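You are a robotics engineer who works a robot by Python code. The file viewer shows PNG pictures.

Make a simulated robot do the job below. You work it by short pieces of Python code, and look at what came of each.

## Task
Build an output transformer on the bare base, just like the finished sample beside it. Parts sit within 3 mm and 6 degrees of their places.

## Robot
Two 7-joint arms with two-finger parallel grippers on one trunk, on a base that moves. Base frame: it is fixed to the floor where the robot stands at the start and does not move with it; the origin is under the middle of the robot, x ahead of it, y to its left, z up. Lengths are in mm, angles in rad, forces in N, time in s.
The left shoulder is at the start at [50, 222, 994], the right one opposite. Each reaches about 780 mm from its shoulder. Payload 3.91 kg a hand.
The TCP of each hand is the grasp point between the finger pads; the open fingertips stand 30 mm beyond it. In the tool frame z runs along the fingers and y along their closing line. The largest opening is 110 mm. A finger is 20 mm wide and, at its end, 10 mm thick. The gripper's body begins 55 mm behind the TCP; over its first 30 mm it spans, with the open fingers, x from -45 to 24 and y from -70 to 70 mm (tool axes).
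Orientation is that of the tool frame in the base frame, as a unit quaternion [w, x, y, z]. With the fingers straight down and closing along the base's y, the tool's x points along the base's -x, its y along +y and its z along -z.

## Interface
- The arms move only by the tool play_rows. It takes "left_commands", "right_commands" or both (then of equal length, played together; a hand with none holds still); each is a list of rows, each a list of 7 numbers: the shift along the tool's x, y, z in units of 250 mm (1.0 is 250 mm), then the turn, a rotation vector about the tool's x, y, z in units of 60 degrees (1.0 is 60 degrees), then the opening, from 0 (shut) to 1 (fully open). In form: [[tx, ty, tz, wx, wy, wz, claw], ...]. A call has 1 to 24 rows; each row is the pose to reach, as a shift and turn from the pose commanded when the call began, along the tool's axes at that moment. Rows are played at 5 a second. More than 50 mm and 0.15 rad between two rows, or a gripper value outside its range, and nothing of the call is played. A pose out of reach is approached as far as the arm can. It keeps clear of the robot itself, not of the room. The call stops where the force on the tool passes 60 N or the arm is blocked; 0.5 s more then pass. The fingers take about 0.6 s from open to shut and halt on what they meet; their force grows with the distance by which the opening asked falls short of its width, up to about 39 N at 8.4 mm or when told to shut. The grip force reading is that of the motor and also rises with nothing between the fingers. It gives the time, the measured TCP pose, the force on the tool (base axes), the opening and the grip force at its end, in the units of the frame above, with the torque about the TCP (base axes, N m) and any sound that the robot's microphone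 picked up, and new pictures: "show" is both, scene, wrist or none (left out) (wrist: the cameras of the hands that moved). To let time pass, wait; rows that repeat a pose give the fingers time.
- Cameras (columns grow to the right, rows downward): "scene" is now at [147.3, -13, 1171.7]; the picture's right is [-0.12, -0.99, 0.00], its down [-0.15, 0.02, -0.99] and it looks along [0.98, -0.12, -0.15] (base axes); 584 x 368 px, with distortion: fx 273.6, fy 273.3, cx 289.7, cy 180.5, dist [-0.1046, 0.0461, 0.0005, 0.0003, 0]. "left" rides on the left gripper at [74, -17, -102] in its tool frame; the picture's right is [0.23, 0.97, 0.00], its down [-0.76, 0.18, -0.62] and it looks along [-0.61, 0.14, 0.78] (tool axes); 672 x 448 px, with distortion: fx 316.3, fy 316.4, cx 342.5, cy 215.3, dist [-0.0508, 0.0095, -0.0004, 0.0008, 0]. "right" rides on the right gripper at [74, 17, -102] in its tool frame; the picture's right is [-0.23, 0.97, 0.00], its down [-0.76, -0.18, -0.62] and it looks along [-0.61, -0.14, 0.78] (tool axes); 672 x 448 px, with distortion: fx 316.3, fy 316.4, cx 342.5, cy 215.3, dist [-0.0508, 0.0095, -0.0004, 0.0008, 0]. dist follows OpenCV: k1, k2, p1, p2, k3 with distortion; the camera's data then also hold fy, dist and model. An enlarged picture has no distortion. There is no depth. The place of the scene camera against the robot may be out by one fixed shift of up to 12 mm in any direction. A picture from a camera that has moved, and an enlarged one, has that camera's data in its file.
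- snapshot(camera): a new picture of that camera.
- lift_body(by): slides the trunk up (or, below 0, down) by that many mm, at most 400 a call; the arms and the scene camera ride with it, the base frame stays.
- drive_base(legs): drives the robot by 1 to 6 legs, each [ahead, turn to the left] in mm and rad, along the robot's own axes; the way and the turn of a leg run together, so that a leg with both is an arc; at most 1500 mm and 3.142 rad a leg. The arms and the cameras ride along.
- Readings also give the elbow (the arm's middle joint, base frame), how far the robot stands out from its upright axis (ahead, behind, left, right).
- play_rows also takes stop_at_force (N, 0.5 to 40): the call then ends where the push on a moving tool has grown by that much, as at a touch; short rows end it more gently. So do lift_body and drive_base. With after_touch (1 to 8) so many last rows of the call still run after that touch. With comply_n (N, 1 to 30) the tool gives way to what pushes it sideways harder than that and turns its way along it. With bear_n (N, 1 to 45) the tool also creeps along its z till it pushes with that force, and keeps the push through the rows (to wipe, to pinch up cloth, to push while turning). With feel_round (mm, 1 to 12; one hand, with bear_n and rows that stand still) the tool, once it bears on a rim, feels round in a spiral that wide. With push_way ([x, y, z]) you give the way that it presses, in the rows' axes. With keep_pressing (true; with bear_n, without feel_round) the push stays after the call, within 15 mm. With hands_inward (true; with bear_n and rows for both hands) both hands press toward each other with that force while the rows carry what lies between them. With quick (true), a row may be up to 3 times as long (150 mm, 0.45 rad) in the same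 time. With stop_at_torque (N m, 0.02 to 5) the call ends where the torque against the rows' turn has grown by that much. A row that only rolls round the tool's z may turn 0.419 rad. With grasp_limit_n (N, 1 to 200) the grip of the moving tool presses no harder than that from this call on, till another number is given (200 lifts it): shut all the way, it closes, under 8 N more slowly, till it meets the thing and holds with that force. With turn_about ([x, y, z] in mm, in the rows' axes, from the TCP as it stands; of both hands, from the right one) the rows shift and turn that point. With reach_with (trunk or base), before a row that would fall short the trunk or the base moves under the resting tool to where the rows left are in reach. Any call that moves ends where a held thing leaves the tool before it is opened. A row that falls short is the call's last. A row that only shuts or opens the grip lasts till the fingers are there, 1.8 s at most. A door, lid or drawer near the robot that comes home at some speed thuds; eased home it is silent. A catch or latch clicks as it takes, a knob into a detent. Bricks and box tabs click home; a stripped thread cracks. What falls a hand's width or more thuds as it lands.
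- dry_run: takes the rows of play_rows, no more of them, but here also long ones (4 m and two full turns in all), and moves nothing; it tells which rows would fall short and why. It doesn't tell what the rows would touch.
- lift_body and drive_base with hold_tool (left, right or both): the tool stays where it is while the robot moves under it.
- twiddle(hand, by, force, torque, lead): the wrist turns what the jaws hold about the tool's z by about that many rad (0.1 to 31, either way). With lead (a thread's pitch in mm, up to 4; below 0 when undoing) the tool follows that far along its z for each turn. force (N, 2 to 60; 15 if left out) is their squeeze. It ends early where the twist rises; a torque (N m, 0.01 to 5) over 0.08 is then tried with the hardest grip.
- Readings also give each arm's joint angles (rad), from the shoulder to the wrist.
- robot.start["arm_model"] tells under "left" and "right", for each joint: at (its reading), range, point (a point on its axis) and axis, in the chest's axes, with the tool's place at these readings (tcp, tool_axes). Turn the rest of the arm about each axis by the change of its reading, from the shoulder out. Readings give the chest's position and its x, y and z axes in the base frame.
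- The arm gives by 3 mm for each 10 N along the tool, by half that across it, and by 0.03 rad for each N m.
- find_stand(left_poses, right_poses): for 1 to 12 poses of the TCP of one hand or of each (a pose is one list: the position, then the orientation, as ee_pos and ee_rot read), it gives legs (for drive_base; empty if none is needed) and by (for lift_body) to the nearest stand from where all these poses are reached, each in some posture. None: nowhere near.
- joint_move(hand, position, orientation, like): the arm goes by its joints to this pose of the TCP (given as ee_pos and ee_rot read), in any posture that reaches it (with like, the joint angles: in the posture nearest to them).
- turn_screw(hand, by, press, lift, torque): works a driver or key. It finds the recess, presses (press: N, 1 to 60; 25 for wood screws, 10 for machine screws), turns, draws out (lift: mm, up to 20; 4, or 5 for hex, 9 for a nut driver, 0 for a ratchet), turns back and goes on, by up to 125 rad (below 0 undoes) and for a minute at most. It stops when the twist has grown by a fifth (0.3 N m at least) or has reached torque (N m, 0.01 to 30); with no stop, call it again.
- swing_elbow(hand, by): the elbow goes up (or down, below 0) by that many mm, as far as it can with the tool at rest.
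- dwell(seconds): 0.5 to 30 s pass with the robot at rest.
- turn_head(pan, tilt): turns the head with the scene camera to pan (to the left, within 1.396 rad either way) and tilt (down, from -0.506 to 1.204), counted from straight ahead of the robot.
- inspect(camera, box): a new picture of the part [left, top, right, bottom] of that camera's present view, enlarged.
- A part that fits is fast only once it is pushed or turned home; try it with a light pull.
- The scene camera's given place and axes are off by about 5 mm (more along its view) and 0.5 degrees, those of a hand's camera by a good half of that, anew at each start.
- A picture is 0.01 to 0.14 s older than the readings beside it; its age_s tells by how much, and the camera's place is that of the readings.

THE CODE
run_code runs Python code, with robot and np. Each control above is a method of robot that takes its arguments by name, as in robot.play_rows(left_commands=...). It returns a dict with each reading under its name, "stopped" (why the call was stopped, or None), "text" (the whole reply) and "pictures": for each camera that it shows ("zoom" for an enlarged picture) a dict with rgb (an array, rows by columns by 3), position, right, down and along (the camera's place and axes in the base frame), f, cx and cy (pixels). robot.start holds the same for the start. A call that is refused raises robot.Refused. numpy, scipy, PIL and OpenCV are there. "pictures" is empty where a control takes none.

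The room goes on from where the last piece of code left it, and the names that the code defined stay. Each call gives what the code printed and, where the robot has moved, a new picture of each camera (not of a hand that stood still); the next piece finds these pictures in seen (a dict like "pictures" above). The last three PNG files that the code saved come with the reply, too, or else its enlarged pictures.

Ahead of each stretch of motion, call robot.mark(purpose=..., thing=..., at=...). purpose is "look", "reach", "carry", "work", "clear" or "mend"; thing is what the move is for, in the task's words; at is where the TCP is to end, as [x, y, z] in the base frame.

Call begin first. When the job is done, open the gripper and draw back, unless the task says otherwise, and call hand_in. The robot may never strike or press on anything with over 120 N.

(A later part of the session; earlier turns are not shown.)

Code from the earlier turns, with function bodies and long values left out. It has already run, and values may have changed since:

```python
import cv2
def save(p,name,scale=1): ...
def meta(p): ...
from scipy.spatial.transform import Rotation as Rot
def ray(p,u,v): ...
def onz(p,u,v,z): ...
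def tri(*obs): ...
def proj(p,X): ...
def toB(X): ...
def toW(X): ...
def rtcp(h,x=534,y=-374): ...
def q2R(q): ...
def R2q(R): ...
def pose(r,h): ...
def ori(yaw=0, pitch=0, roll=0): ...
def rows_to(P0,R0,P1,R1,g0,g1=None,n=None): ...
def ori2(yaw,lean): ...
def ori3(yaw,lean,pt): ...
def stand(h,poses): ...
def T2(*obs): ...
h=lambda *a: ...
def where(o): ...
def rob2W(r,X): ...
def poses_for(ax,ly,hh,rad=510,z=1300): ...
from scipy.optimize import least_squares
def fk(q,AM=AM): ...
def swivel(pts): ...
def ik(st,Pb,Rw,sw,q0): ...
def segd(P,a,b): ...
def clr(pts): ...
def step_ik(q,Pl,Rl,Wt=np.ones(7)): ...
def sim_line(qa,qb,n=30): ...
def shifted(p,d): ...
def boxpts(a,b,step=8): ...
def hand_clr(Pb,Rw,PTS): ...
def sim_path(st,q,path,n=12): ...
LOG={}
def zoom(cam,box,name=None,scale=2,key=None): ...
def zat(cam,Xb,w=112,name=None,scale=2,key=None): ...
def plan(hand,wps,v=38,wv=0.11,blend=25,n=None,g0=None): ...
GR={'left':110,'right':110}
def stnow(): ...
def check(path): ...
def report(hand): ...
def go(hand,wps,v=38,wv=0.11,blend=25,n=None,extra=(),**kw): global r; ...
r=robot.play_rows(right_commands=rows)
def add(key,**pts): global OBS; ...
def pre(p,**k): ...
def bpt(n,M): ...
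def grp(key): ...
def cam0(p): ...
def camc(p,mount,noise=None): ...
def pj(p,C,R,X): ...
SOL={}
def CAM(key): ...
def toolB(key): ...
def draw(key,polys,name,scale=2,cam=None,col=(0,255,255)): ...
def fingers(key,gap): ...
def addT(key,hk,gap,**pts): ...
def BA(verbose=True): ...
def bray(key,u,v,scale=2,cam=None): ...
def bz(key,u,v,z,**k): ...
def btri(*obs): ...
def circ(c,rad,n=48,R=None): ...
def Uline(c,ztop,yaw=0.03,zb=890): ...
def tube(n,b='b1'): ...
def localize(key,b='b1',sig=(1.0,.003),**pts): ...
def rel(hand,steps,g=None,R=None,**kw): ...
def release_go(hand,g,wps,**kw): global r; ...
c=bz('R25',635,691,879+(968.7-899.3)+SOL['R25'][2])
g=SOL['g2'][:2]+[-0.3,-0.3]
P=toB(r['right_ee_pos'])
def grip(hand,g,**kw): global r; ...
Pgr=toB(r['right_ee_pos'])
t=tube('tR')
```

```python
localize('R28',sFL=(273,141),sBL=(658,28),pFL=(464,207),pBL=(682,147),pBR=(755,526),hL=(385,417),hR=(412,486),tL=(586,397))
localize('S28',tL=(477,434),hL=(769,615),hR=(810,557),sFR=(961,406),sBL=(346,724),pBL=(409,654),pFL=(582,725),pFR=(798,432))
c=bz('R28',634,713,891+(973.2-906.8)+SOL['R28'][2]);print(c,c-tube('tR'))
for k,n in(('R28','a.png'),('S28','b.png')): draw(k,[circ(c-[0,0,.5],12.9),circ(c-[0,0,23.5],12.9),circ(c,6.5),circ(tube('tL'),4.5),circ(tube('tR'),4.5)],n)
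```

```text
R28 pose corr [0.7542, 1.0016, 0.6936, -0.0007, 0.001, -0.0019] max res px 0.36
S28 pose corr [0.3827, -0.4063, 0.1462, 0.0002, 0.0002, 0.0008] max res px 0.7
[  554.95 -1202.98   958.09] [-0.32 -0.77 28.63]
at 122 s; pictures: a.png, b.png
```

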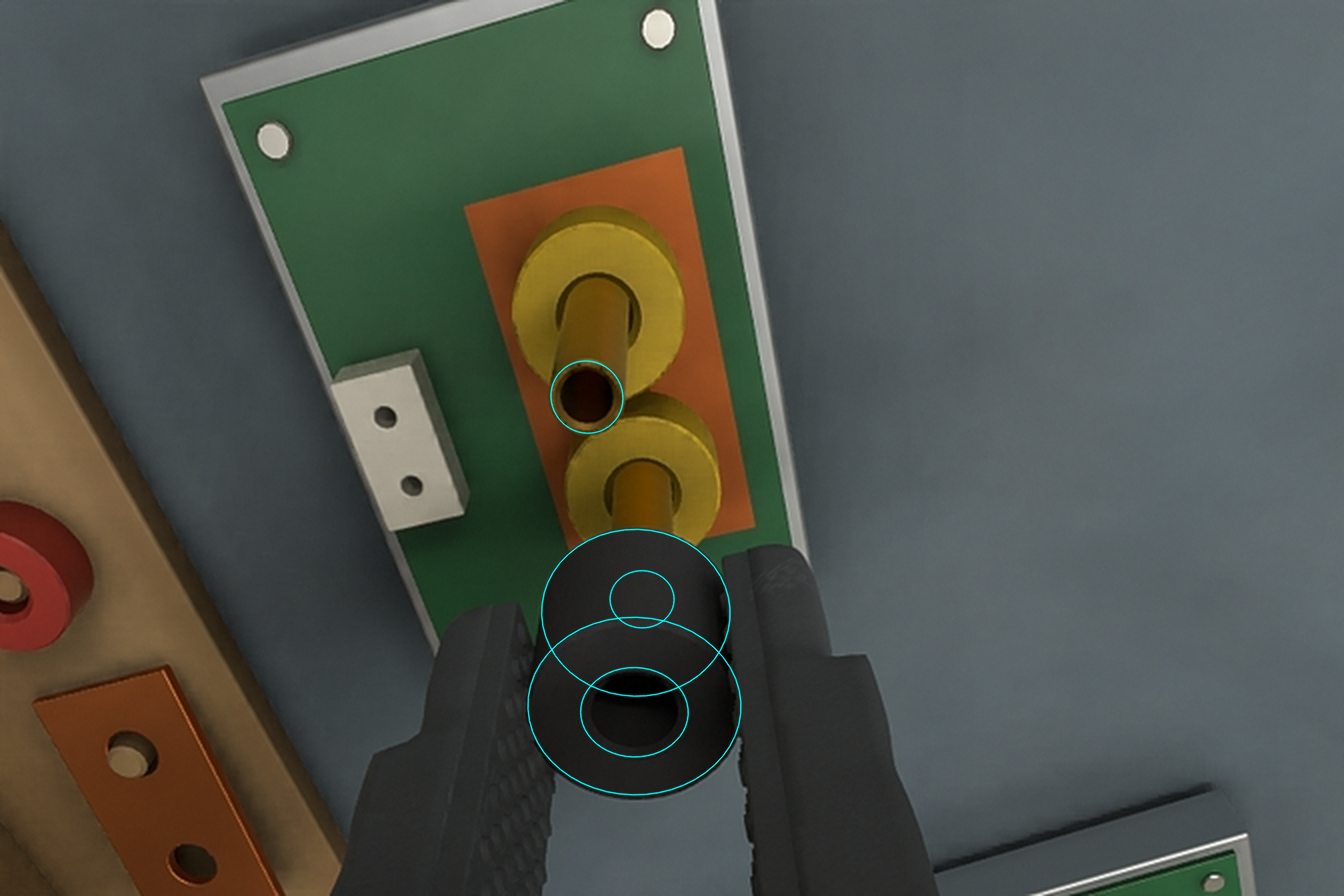

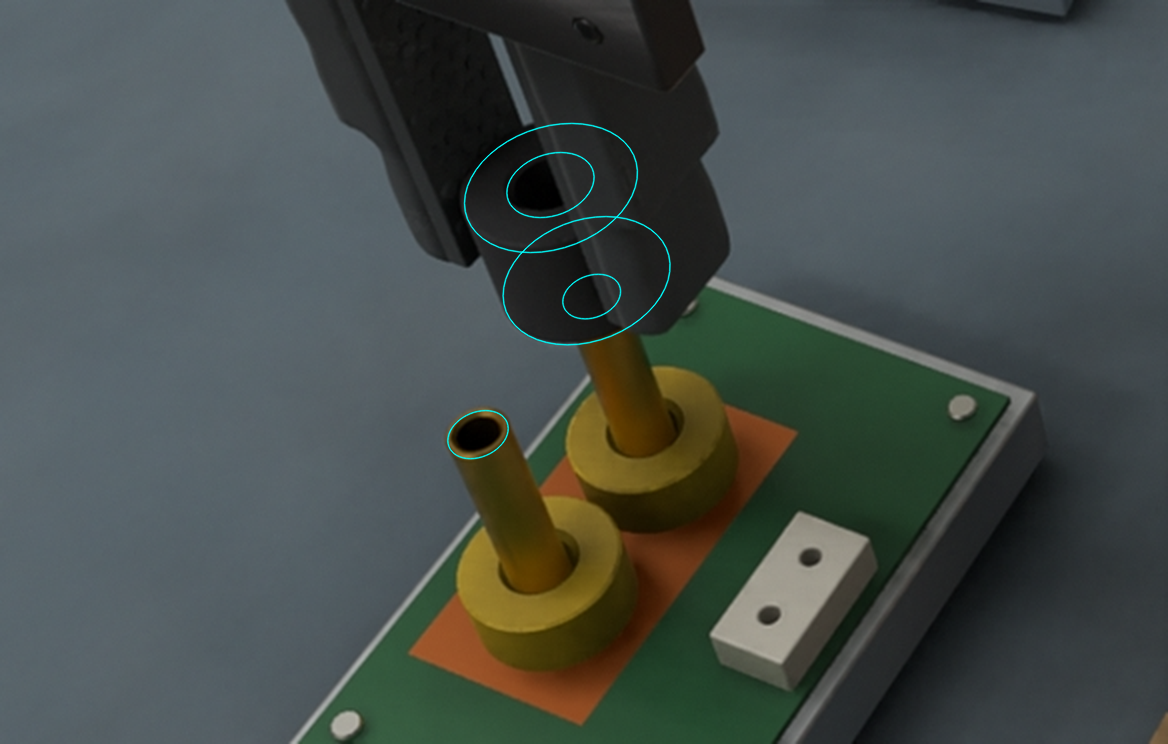

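```python
rel('right',[(0.3,0.6,-2),(0.3,0.6,-41.5)],v=5,blend=0.6,stop_at_force=6)
zoom('right',[170,0,530,240],'c.png',key='R29')
P=toB(r['right_ee_pos'])
assert P[2]<934.5
robot.mark(purpose="clear", thing="first grey core", at=list(toW(P+[0,0,36])))
release_go('right',34,[(P+[0,0,36],ori(),37)],n=3)
g=bz('R27',405,200,891.5)[:2];print(g)
robot.mark(purpose="reach", thing="second grey core", at=list(toW(np.r_[g,908])))
go('right',[(np.r_[g+[3,12],966],ori(),37),(np.r_[g,940],ori(),37),(np.r_[g,908],ori(),37)],v=28,blend=10)
zoom('right',[205,60,505,260],key='R30')
P=toB(r['right_ee_pos']);print(P[:2]-g)
assert r['stopped'] is None and np.abs(P[:2]-g).max()<3 and np.linalg.norm(r['right_wrist_force'])<3
grip('right',10)
assert 22<r['right_finger_gap']<27.5
Pgr=toB(r['right_ee_pos']);t=tube('tL')
robot.mark(purpose="carry", thing="second grey core", at=list(toW([t[0],t[1],933])))
go('right',[(Pgr+[0,0,35],ori(),10),(Pgr+[0,45,78],ori(),10),((t[0],t[1]-12,991),ori(),10),((t[0],t[1]-.5,977),ori(),10)],v=28,blend=10)
zoom('right',[170,0,530,240],'a.png',key='R31');zat('scene',t,97,'b.png',key='S31');
```

```text
right stop: None | P [  554.2  -1203.93   932.7 ] yaw,pitch,roll [-0.002, 0.001, 0.002] | F [-0.7 -0.1 -0.9] T [-0.01 -0.01  0.01] | gap 25.1 18.4 | q [1.52, 0.333, -1.866, 1.478, -1.592, 1.257, -1.045] t 124.3
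right stop: None | P [  557.4  -1203.26   968.2 ] yaw,pitch,roll [-0.001, -0.006, -0.003] | F [ 0.5  0.3 -0.3] T [-0.02 -0.02  0.02] | gap 36.8 0.0 | q [1.58, 0.354, -1.826, 1.511, -1.539, 1.318, -1.052] t 125.8
[  527.88 -1375.53]
right stop: None | P [  527.09 -1376.49   908.9 ] yaw,pitch,roll [-0.002, 0.001, 0.002] | F [ 0.1 -0.5 -0.2] T [ 0.03 -0.01 -0.01] | gap 36.8 0.0 | q [1.492, 0.717, -2.018, 2.187, -1.925, 1.208, -0.654] t 128.3
[-0.79 -0.95]
right stop: None | P [  527.09 -1376.49   908.8 ] yaw,pitch,roll [-0.002, 0.001, 0.002] | F [ 0.8 -0.5 -0.2] T [-0.02 -0.   -0.02] | gap 24.8 18.8 | q [1.492, 0.717, -2.018, 2.187, -1.927, 1.208, -0.654] t 129.3
   > left_mean force: [-0.37, -0.1, 0.1]
   > right_mean force: [0.2, -0.06, 0.03]
right stop: None | P [  523.5  -1200.54   977.4 ] yaw,pitch,roll [0.005, 0.002, -0.001] | F [ 0.2 -0.3 -1.2] T [-0.04 -0.03 -0.01] | gap 24.8 18.7 | q [1.581, 0.298, -1.812, 1.545, -1.553, 1.335, -0.967] t 131.8
at 132 s; pictures: scene, right, c.png, a.png, b.png
```

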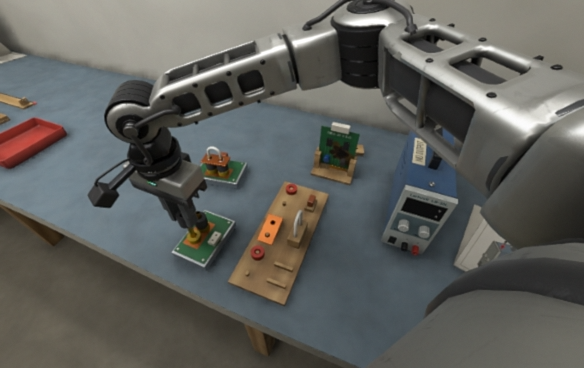

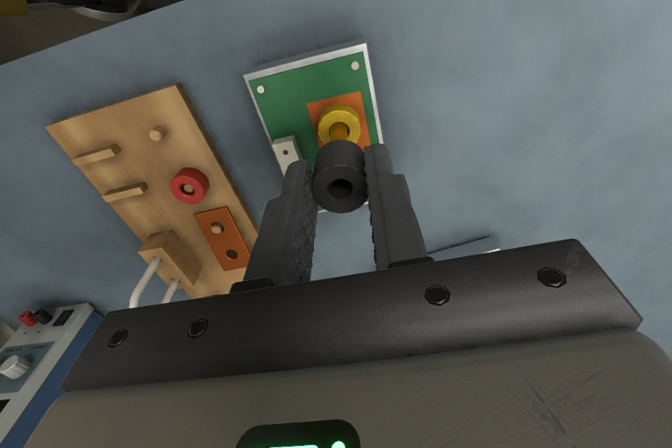

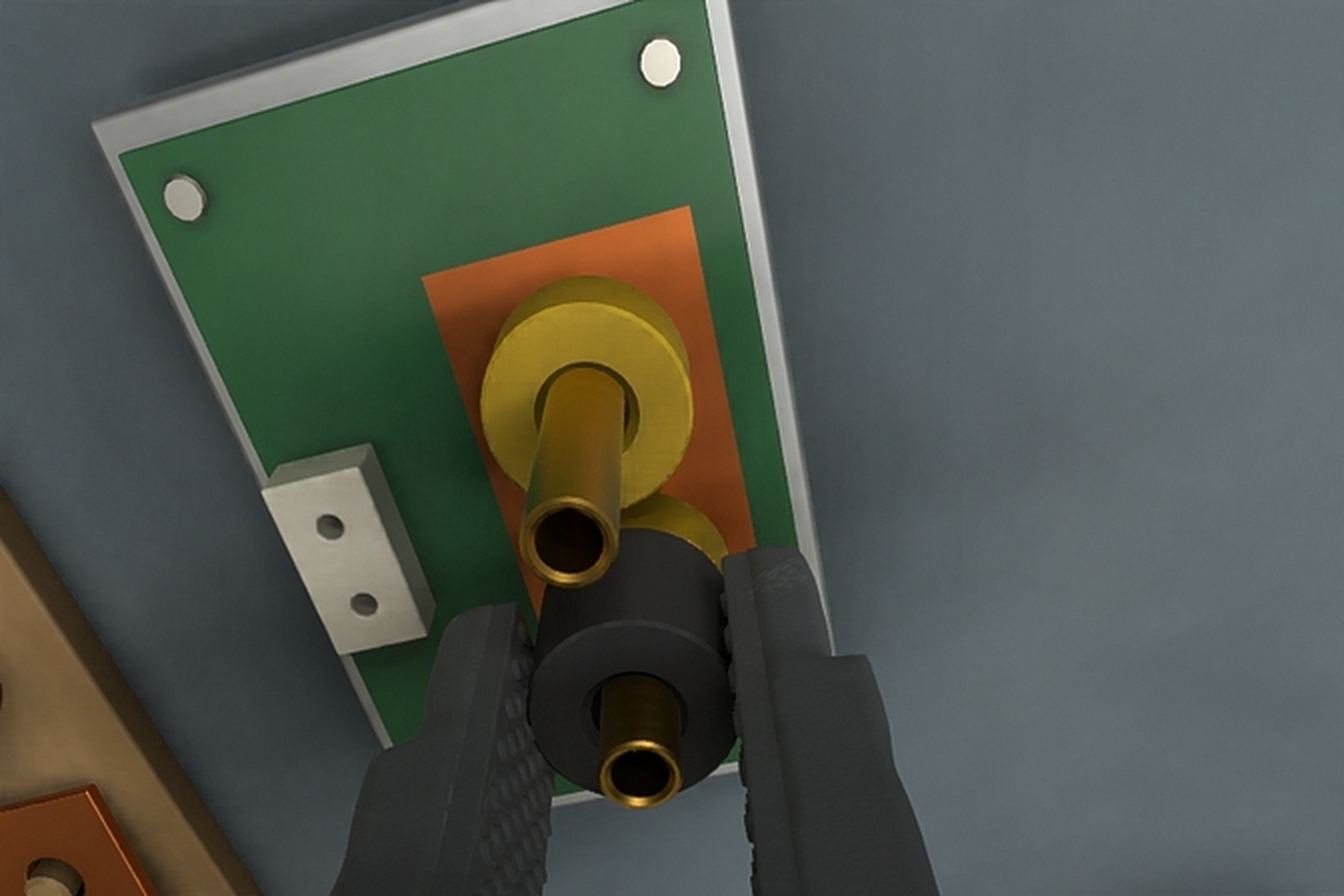

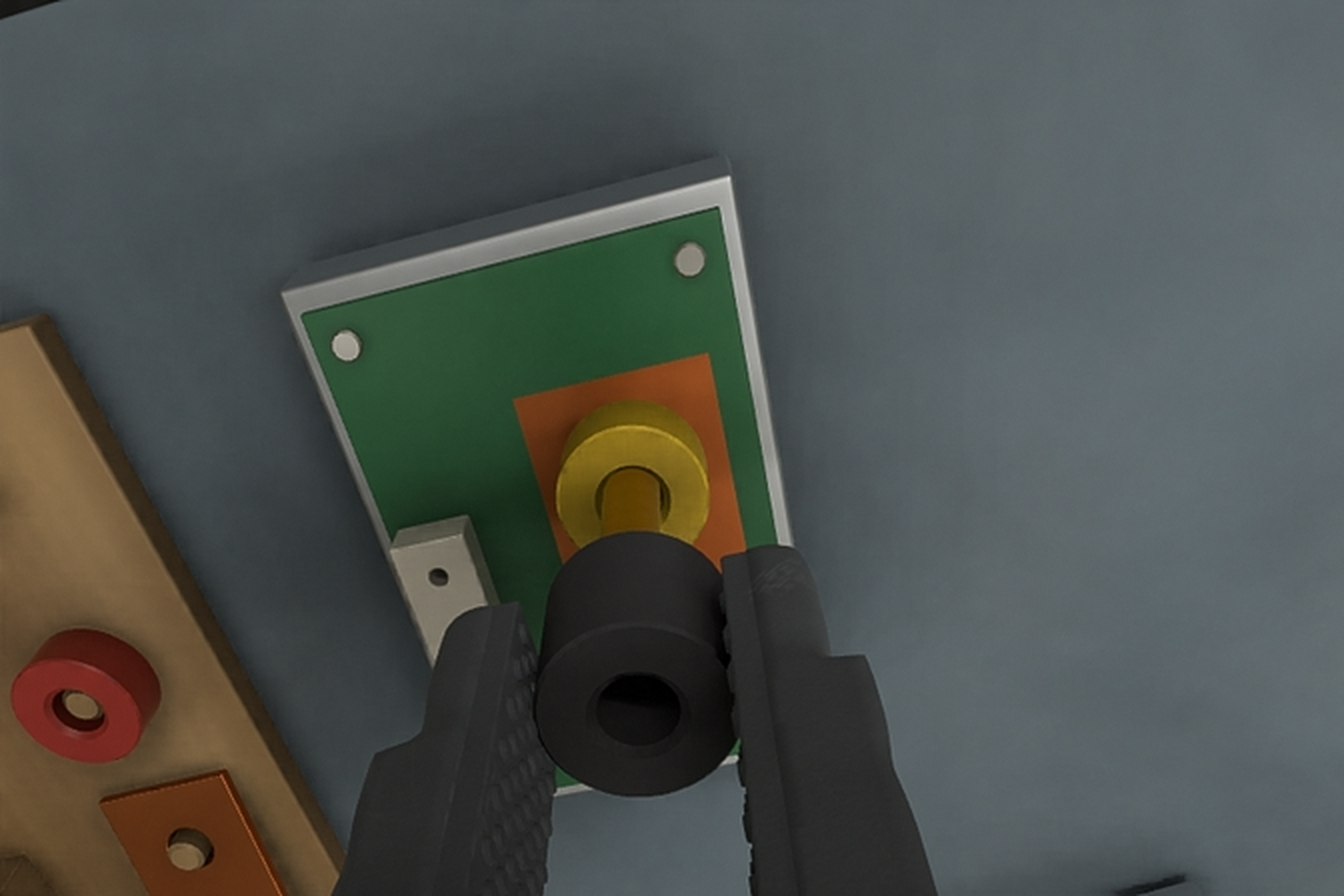

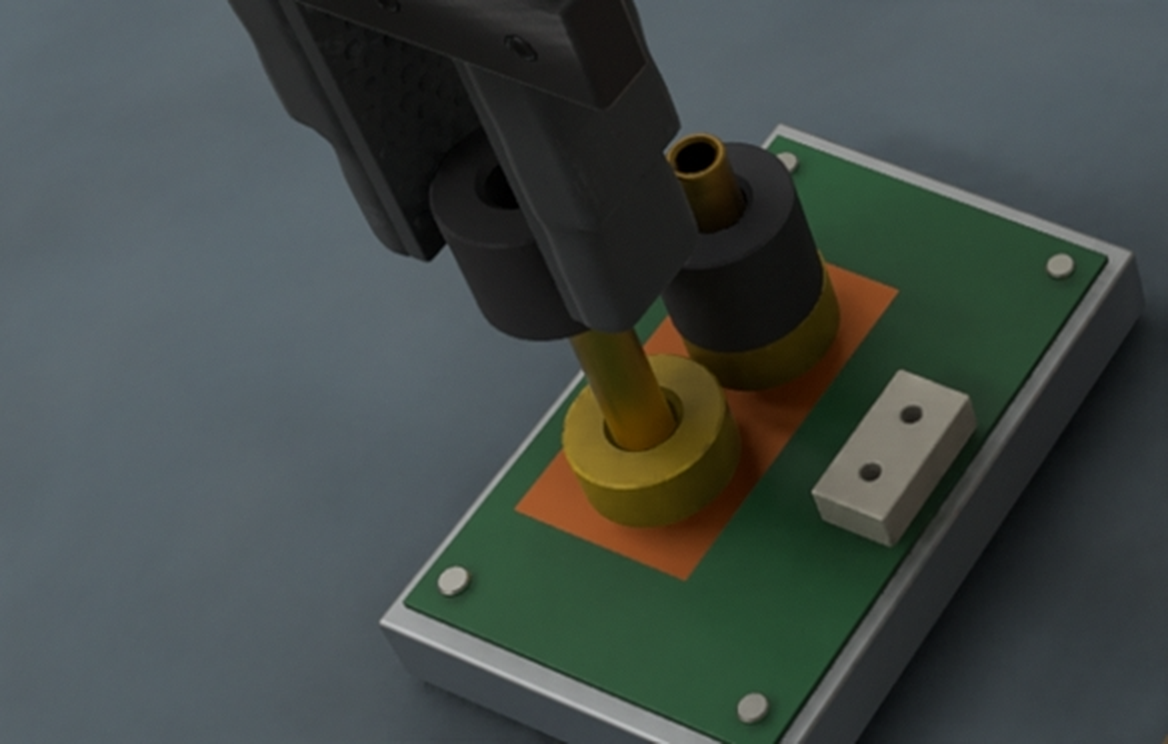

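```python
localize('R31',sFL=(346,346),sBL=(690,260),pFL=(513,400),pBL=(709,353),hL=(438,577))
localize('S31',tR=(696,155),hL=(870,471),hR=(911,413),sFR=(1060,264),sBL=(453,580),sFL=(752,707),pBL=(515,510),pFL=(686,580),pFR=(899,290))
c=bz('R31',638,713,891.5+(977.4-908.8)+SOL['R31'][2]);d=tube('tL')-c;print(c,d)
for k,n in(('R31','a.png'),('S31','b.png')): draw(k,[circ(c-[0,0,.5],12.9),circ(c-[0,0,24.3],12.9),circ(c,6.5),circ(tube('tL'),4.5),circ(tube('tR'),4.5)],n)
assert np.abs(d[:2]).max()<3
rel('right',[(d[0],d[1],-2),(d[0],d[1],892.6-(c[2]-24.7))],v=5,blend=0.6,stop_at_force=6)
zoom('right',[170,0,530,240],'c.png',key='R32');
```

```text
R31 pose corr [-0.1474, 1.6953, -0.3577, 0.0013, 0.0002, 0.0] max res px 0.3
S31 pose corr [0.3429, -0.0007, -0.9412, 0.0005, -0.0008, 0.0011] max res px 0.56
[  524.76 -1200.44   959.74] [  1.41  -1.78 -30.28]
right stop: None | P [  525.28 -1202.71   934.8 ] yaw,pitch,roll [0.007, -0.003, -0.001] | F [-2.8  1.3  1.2] T [ 0.03  0.07 -0.02] | gap 24.7 18.4 | q [1.506, 0.29, -1.852, 1.511, -1.616, 1.267, -0.972] t 134.5
at 135 s; pictures: scene, right, a.png, b.png, c.png
```

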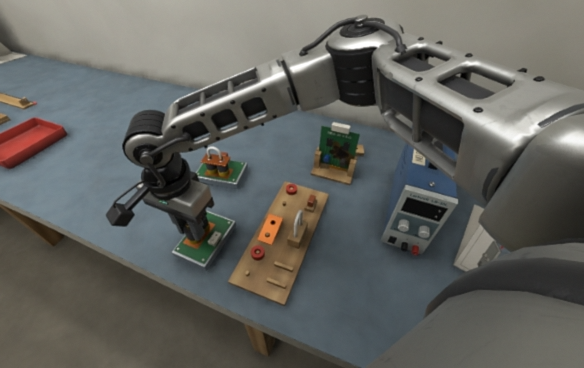

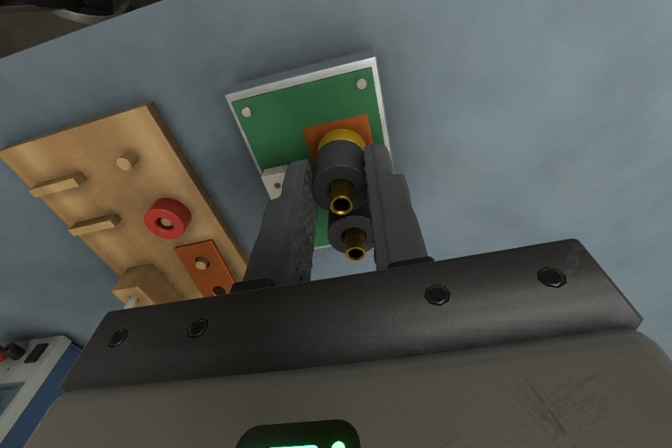

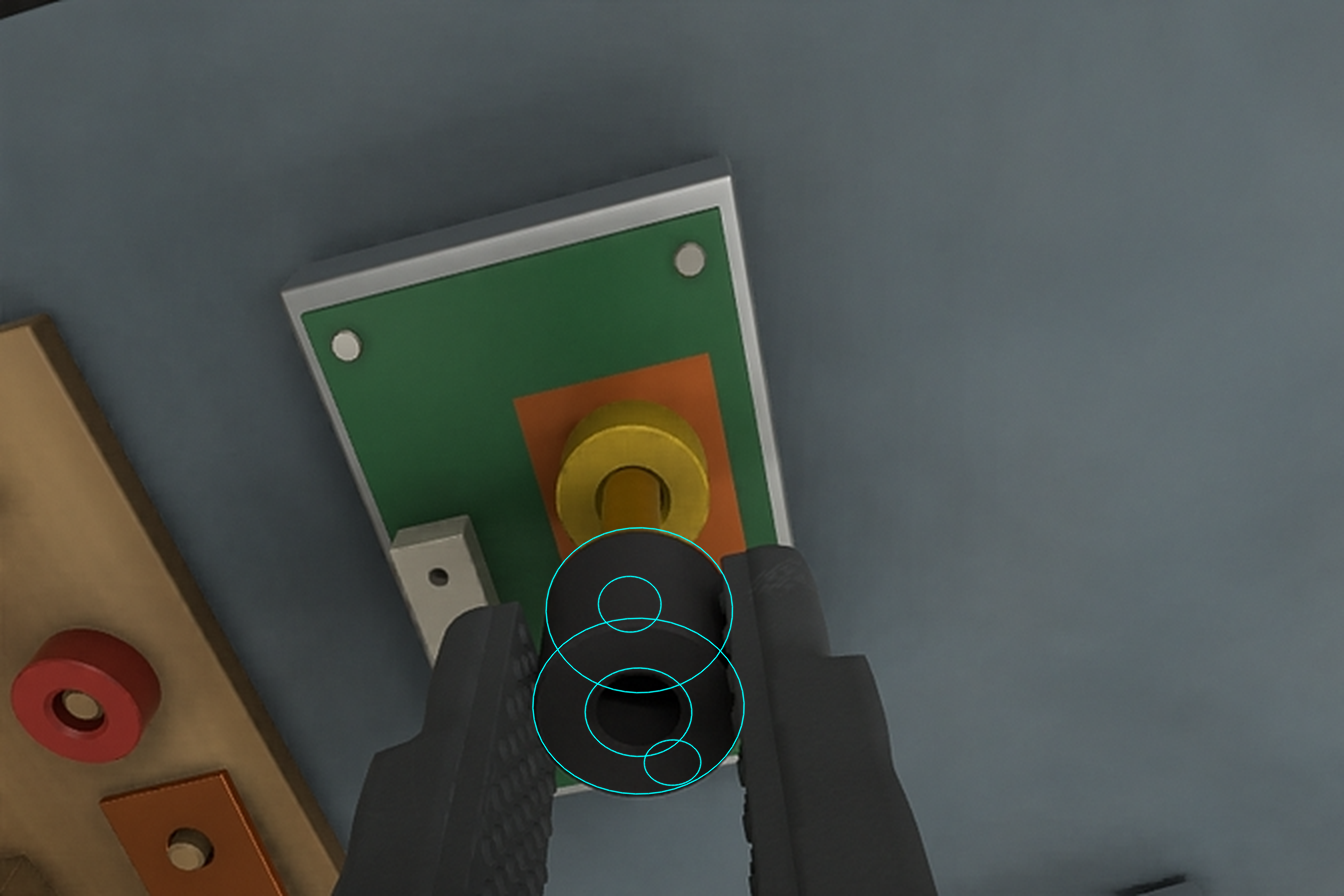

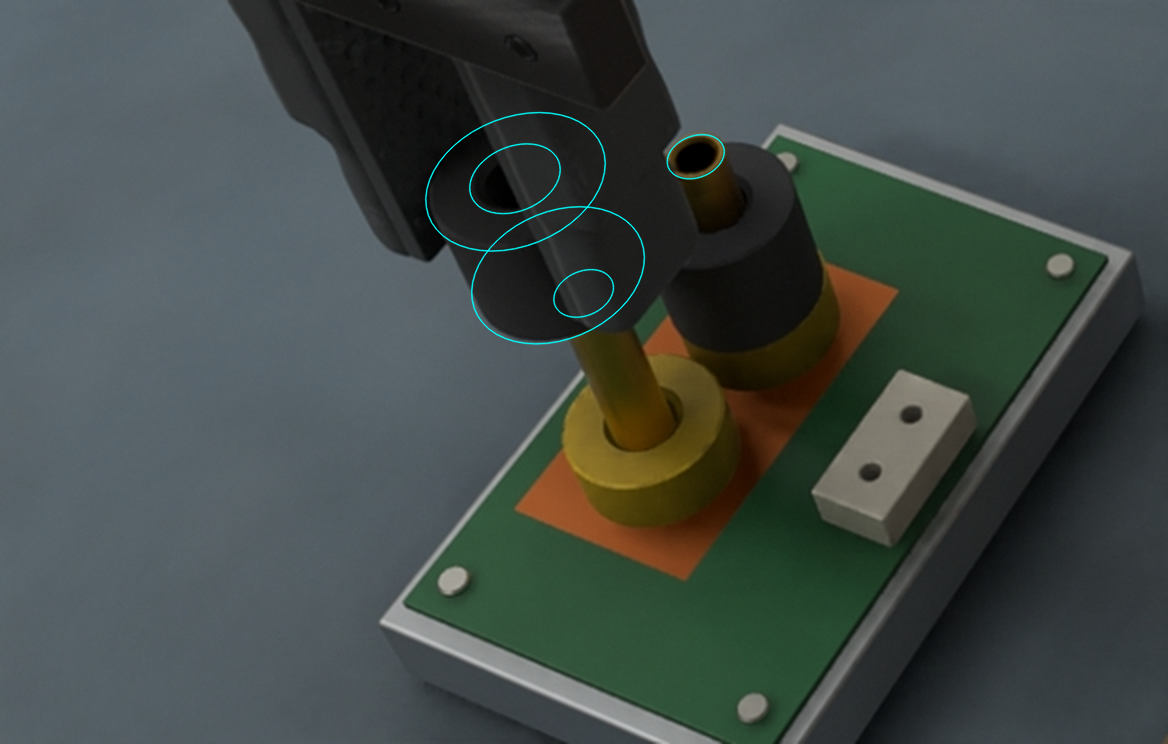

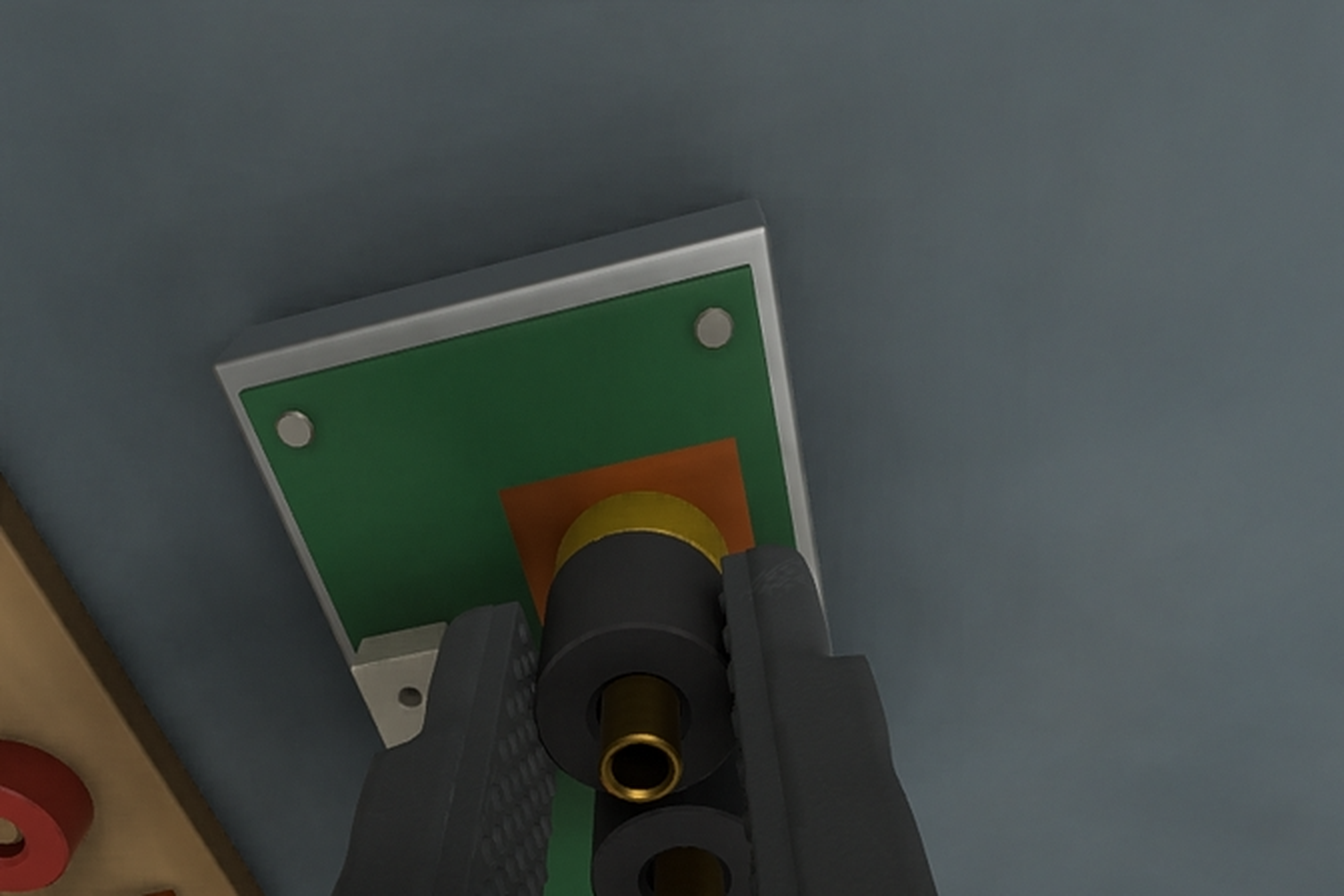

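```python
print(btri(('R19',778,737),('R23',678,768),('S13far',800,281)))
cp=btri(('R19',778,737),('R23',678,768),('S13far',800,281))[0]
hc=[bz('R19',*uv,874.5) for uv in [(657,558),(828,518),(877,737),(720,770)]];print(hc)
yawc=np.arctan2(*(hc[2]+hc[3]-hc[0]-hc[1])[1::-1]);print(yawc)
P=toB(r['right_ee_pos'])
robot.mark(purpose="clear", thing="second grey core", at=list(toW(P+[0,0,36])))
release_go('right',34,[(P+[0,0,36],ori(),34)],n=3)
robot.mark(purpose="reach", thing="the capacitor", at=list(toW(np.r_[cp[:2],908])))
Rc_=ori(0.03)
go('right',[((640,-1290,985),Rc_,26),(np.r_[cp[:2]+[-2,3],965],Rc_,22),(np.r_[cp[:2],930],Rc_,22)],v=30,blend=10)
zoom('right',[265,115,415,215],'a.png',key='R33');zat('scene',cp,97,'b.png',key='S33');zat('scene',tube('hL'),97,'c.png',key='S33b');zoom('right',[220,0,460,160],key='R33u');
```

```text
(array([  701.9 , -1380.28,   894.48]), [0.64, 0.38, 0.33])
[array([  687.43, -1390.75,   874.5 ]), array([  686.89, -1370.71,   874.5 ]), array([  718.57, -1370.19,   874.5 ]), array([  719.07, -1390.25,   874.5 ])]
0.016039108333839237
right stop: None | P [  526.5  -1203.57   969.4 ] yaw,pitch,roll [-0.002, 0.002, -0.001] | F [ 0.2 -0.1  0.8] T [ 0.01  0.01 -0.02] | gap 33.9 0.1 | q [1.566, 0.309, -1.815, 1.553, -1.573, 1.328, -0.956] t 136.3
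right stop: None | P [  701.43 -1379.8    930.8 ] yaw,pitch,roll [0.023, 0.004, -0.0] | F [ 0.4  0.4 -0.2] T [ 0.03 -0.01  0.01] | gap 23.6 0.0 | q [1.55, 1.04, -1.936, 1.866, -1.7, 1.208, -1.379] t 139.2
at 139 s; pictures: scene, right, a.png, b.png, c.png
```

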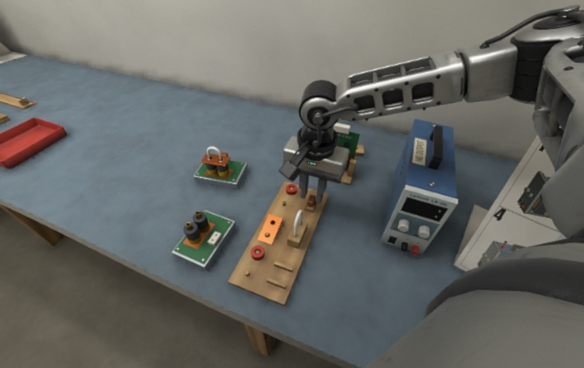

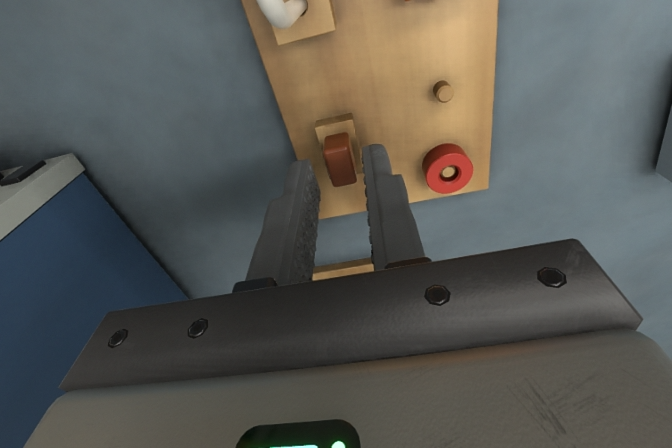

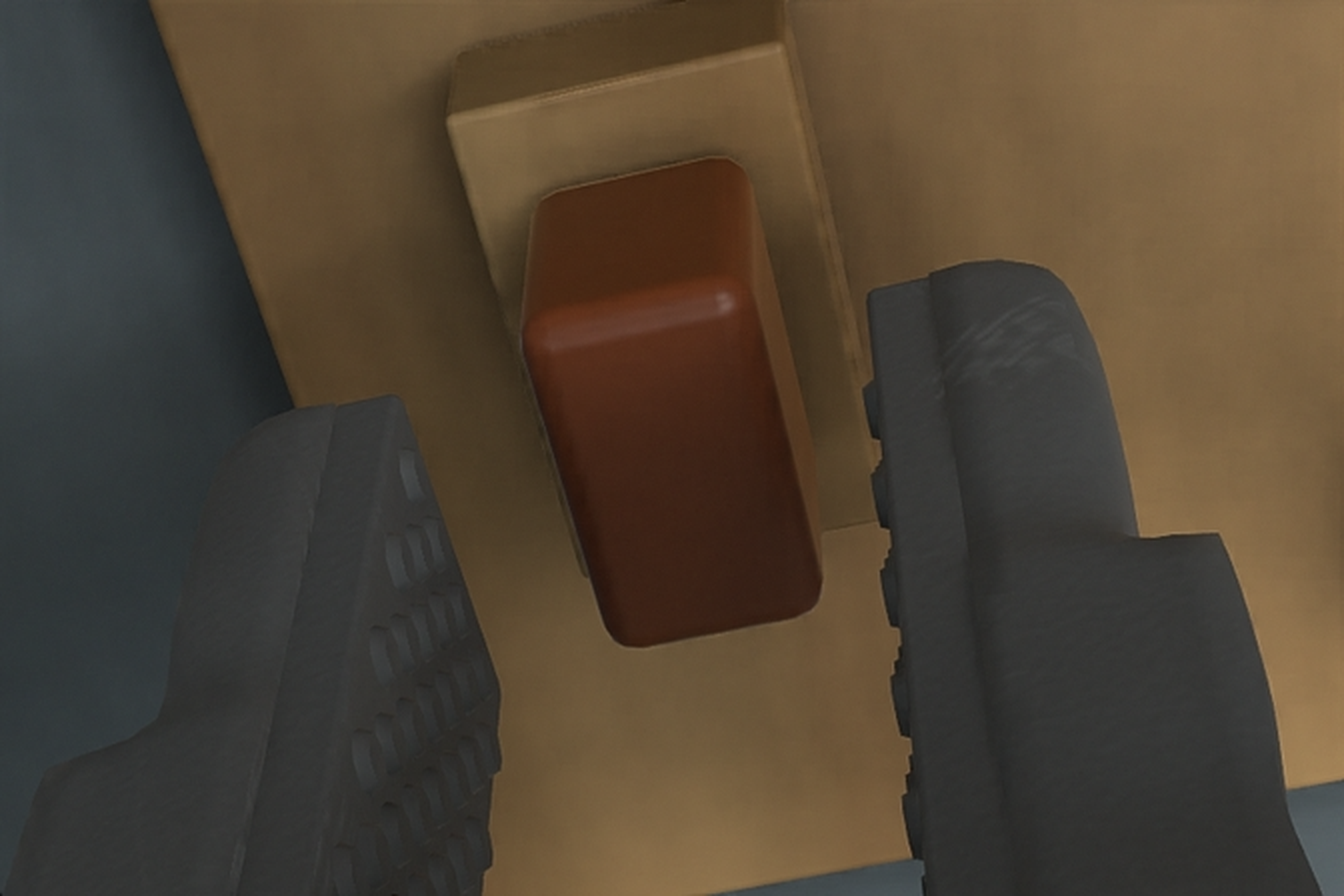

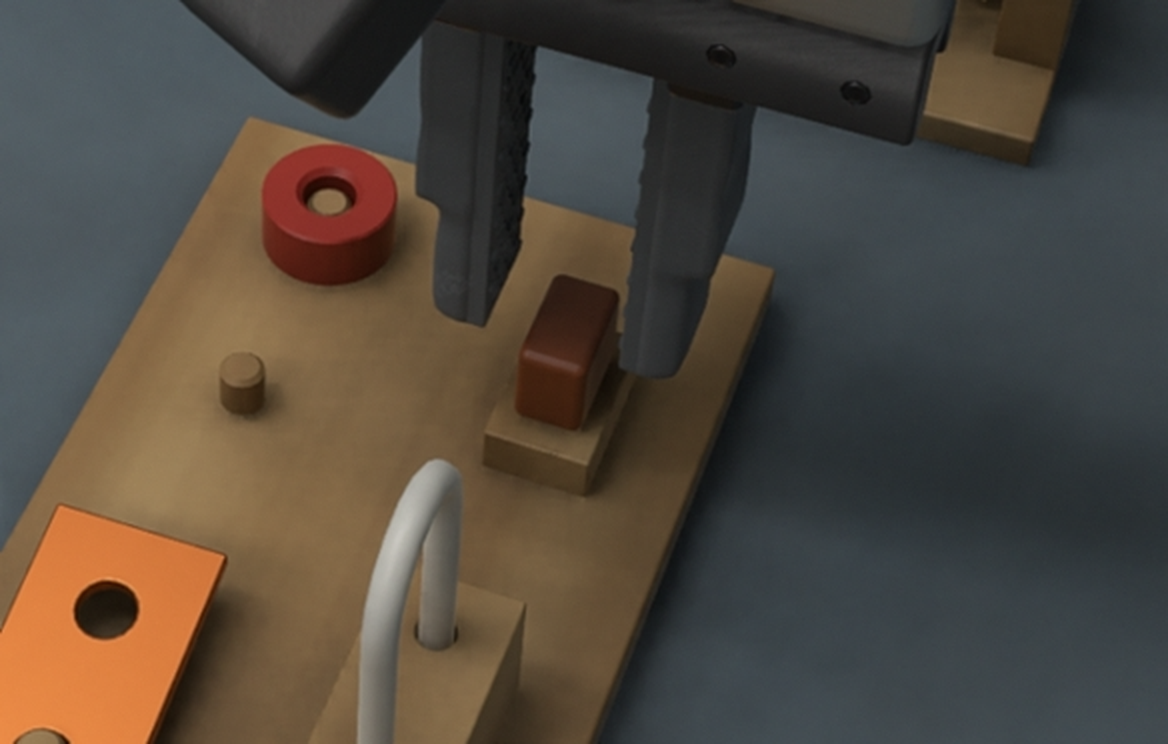

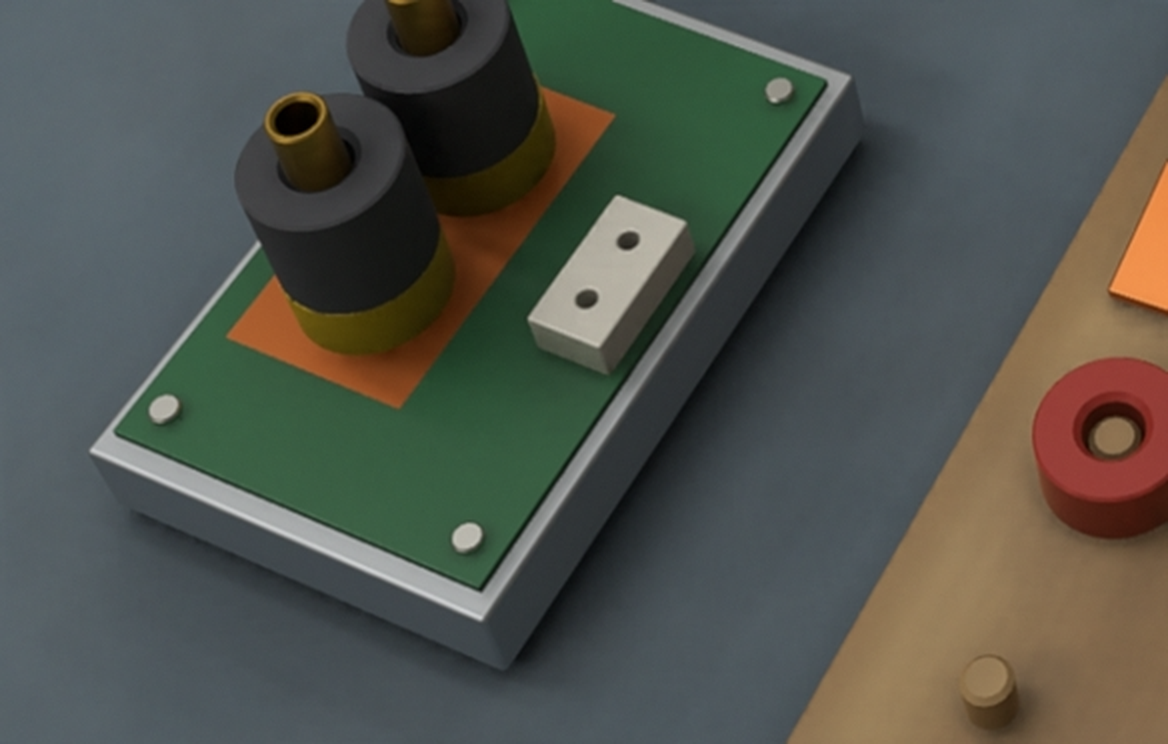

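```python
import itertools
add('R33',chNR=(448,118),chNL=(784,41));add('S33',chNL=(484,432),chNR=(589,460),peg2=(242,369),red2peg=(328,201),plFL=(58,505),plFR=(227,554))
add('R19',chNR=(657,558),chNL=(828,518));add('R23',chNL=(573,611),chNR=(553,721))
BA(['mright','mscene','chNR','chNL','b1','M','R33','plFL','plFR','plNL','plNR'])
SG=np.array(list(itertools.product((-1,1),repeat=3)))
def capmask(key,X):
    p=LOG[key];im=cv2.GaussianBlur(p['rgb'].astype(np.float32),(0,0),0.7);m=((im[...,1]<0.62*im[...,0])&(im[...,0]>30)).astype(np.uint8)
    n,lab=cv2.connectedComponents(m);u,v=pj(p,*CAM(key),X)[0];l=lab[int(v),int(u)];ys,xs=np.nonzero(lab==l);return cv2.convexHull(np.stack([xs,ys],1))[:,0].astype(float)
def rbox_support(key,c,R,hs,rho,D):
    p=LOG[key];C,Rm=CAM(key);X=R.apply(SG*(hs-rho))+c
    # tangent planes through the camera centre
    x=(X-C)@Rm;out=[]
    a=x[:,:2]@D.T;z=x[:,2:3];th=np.arctan2(a,z)+np.arcsin(rho/np.hypot(a,z))
    return p['f']*np.tan(th).max(0)+D@[p['cx'],p['cy']]
ang=np.linspace(0,2*np.pi,72,endpoint=False);D=np.stack([np.cos(ang),np.sin(ang)],1)
ks=['R33','S33','R23cap','R19'];Hs={k:(capmask(k,cp-[0,0,3])@D.T).max(0)+0.3 for k in ks}
def f(x): return np.concatenate([rbox_support(k,x[:3],Rot.from_euler('z',x[3]),x[4:7],x[7],D)-Hs[k]+D@x[8+2*i:10+2*i] for i,k in enumerate(ks)]+[x[8:]*2])
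s=least_squares(f,np.r_[cp-[0,0,9],0.02,11,6,9,1.5,np.zeros(8)]);print(s.x.round(3).tolist(),np.abs(s.fun).max(),s.fun.std());CAPF=s.x
```

```text
rms px 0.33 worst [(('R18f2', 'tool'), [1.1, 0.4]), (('S18c', 'ubR'), [-0.2, 1.0]), (('S13base', 'b0_pFR'), [0.0, 1.0]), (('S18f', 'tool'), [0.2, -1.0])]
mright [1.6224, -3.9703, 1.1192, -0.0025, -0.0039, 0.0037]
mscene [-0.9203, 12.7952, -0.1084, 0.005, 0.0036, -0.0071]
chNR [686.87, -1390.6, 876.28]
chNL [686.21, -1370.92, 876.53]
b1 [540.4234, -1214.6716, 880.0962, 0.0004]
M [45.96, 28.97, 1.18, 30.94, 16.99, 12.01, 14.58, 49.35, 5.99, -25.92, 8.75]
R33 [-0.4148, 0.1442, -0.1217, -0.0002, 0.0003, 0.0006]
plFL [639.35, -1308.89, 879.94]
plFR [640.67, -1340.23, 880.08]
plNL [579.25, -1310.93, 868.19]
plNR [580.4, -1342.36, 869.49]
[702.53, -1380.495, 885.405, 0.017, 10.699, 6.152, 8.905, 1.58, -0.298, 0.387, -0.606, 1.24, 0.101, -0.152, -0.243, -0.13] 5.856019856615951 0.9209562180512363
at 139 s; pictures: none, as the robot has not moved
```

```python
cc=CAPF[:3]-SOL['R33'][:3];Rc_=ori(0.017)
go('right',[(np.r_[cc[:2],910],Rc_,22)],v=14,extra=(0,),grasp_limit_n=35)
zoom('right',[265,115,415,215],key='R34')
assert 8<r['right_finger_gap']<13.5
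Pgr=toB(r['right_ee_pos']);sk=(tube('hL')+tube('hR'))/2;print(sk)
robot.mark(purpose="carry", thing="the capacitor", at=list(toW([sk[0],sk[1],922.5])))
go('right',[(Pgr+[0,0,30],Rc_,0),(Pgr+[-25,40,55],ori(0.01),0),((sk[0]+8,sk[1]-8,960),ori(),0),((sk[0],sk[1]-1.5,939),ori(),0)],v=24,blend=8)
zoom('right',[170,0,530,240],'a.png',key='R35');zat('scene',sk+[0,0,10],97,'b.png',key='S35');zoom('right',[284,112,396,187],'c.png',key='R35b');
```

```text
right stop: None | P [  702.06 -1380.7    908.  ] yaw,pitch,roll [0.026, -0.004, 0.0] | F [-0.2  0.2 -0.2] T [ 0.02  0.   -0.03] | gap 11.8 30.4 | q [1.503, 1.021, -1.946, 1.824, -1.717, 1.164, -1.391] t 141.3
[  540.43 -1240.59   888.85]
right stop: None | P [  541.95 -1242.37   940.5 ] yaw,pitch,roll [-0.002, 0.002, 0.004] | F [-0.3  0.  -1.3] T [0.02 0.03 0.02] | gap 11.8 30.6 | q [1.529, 0.429, -1.862, 1.693, -1.655, 1.267, -0.92] t 144.5
at 145 s; pictures: scene, right, a.png, b.png, c.png
```

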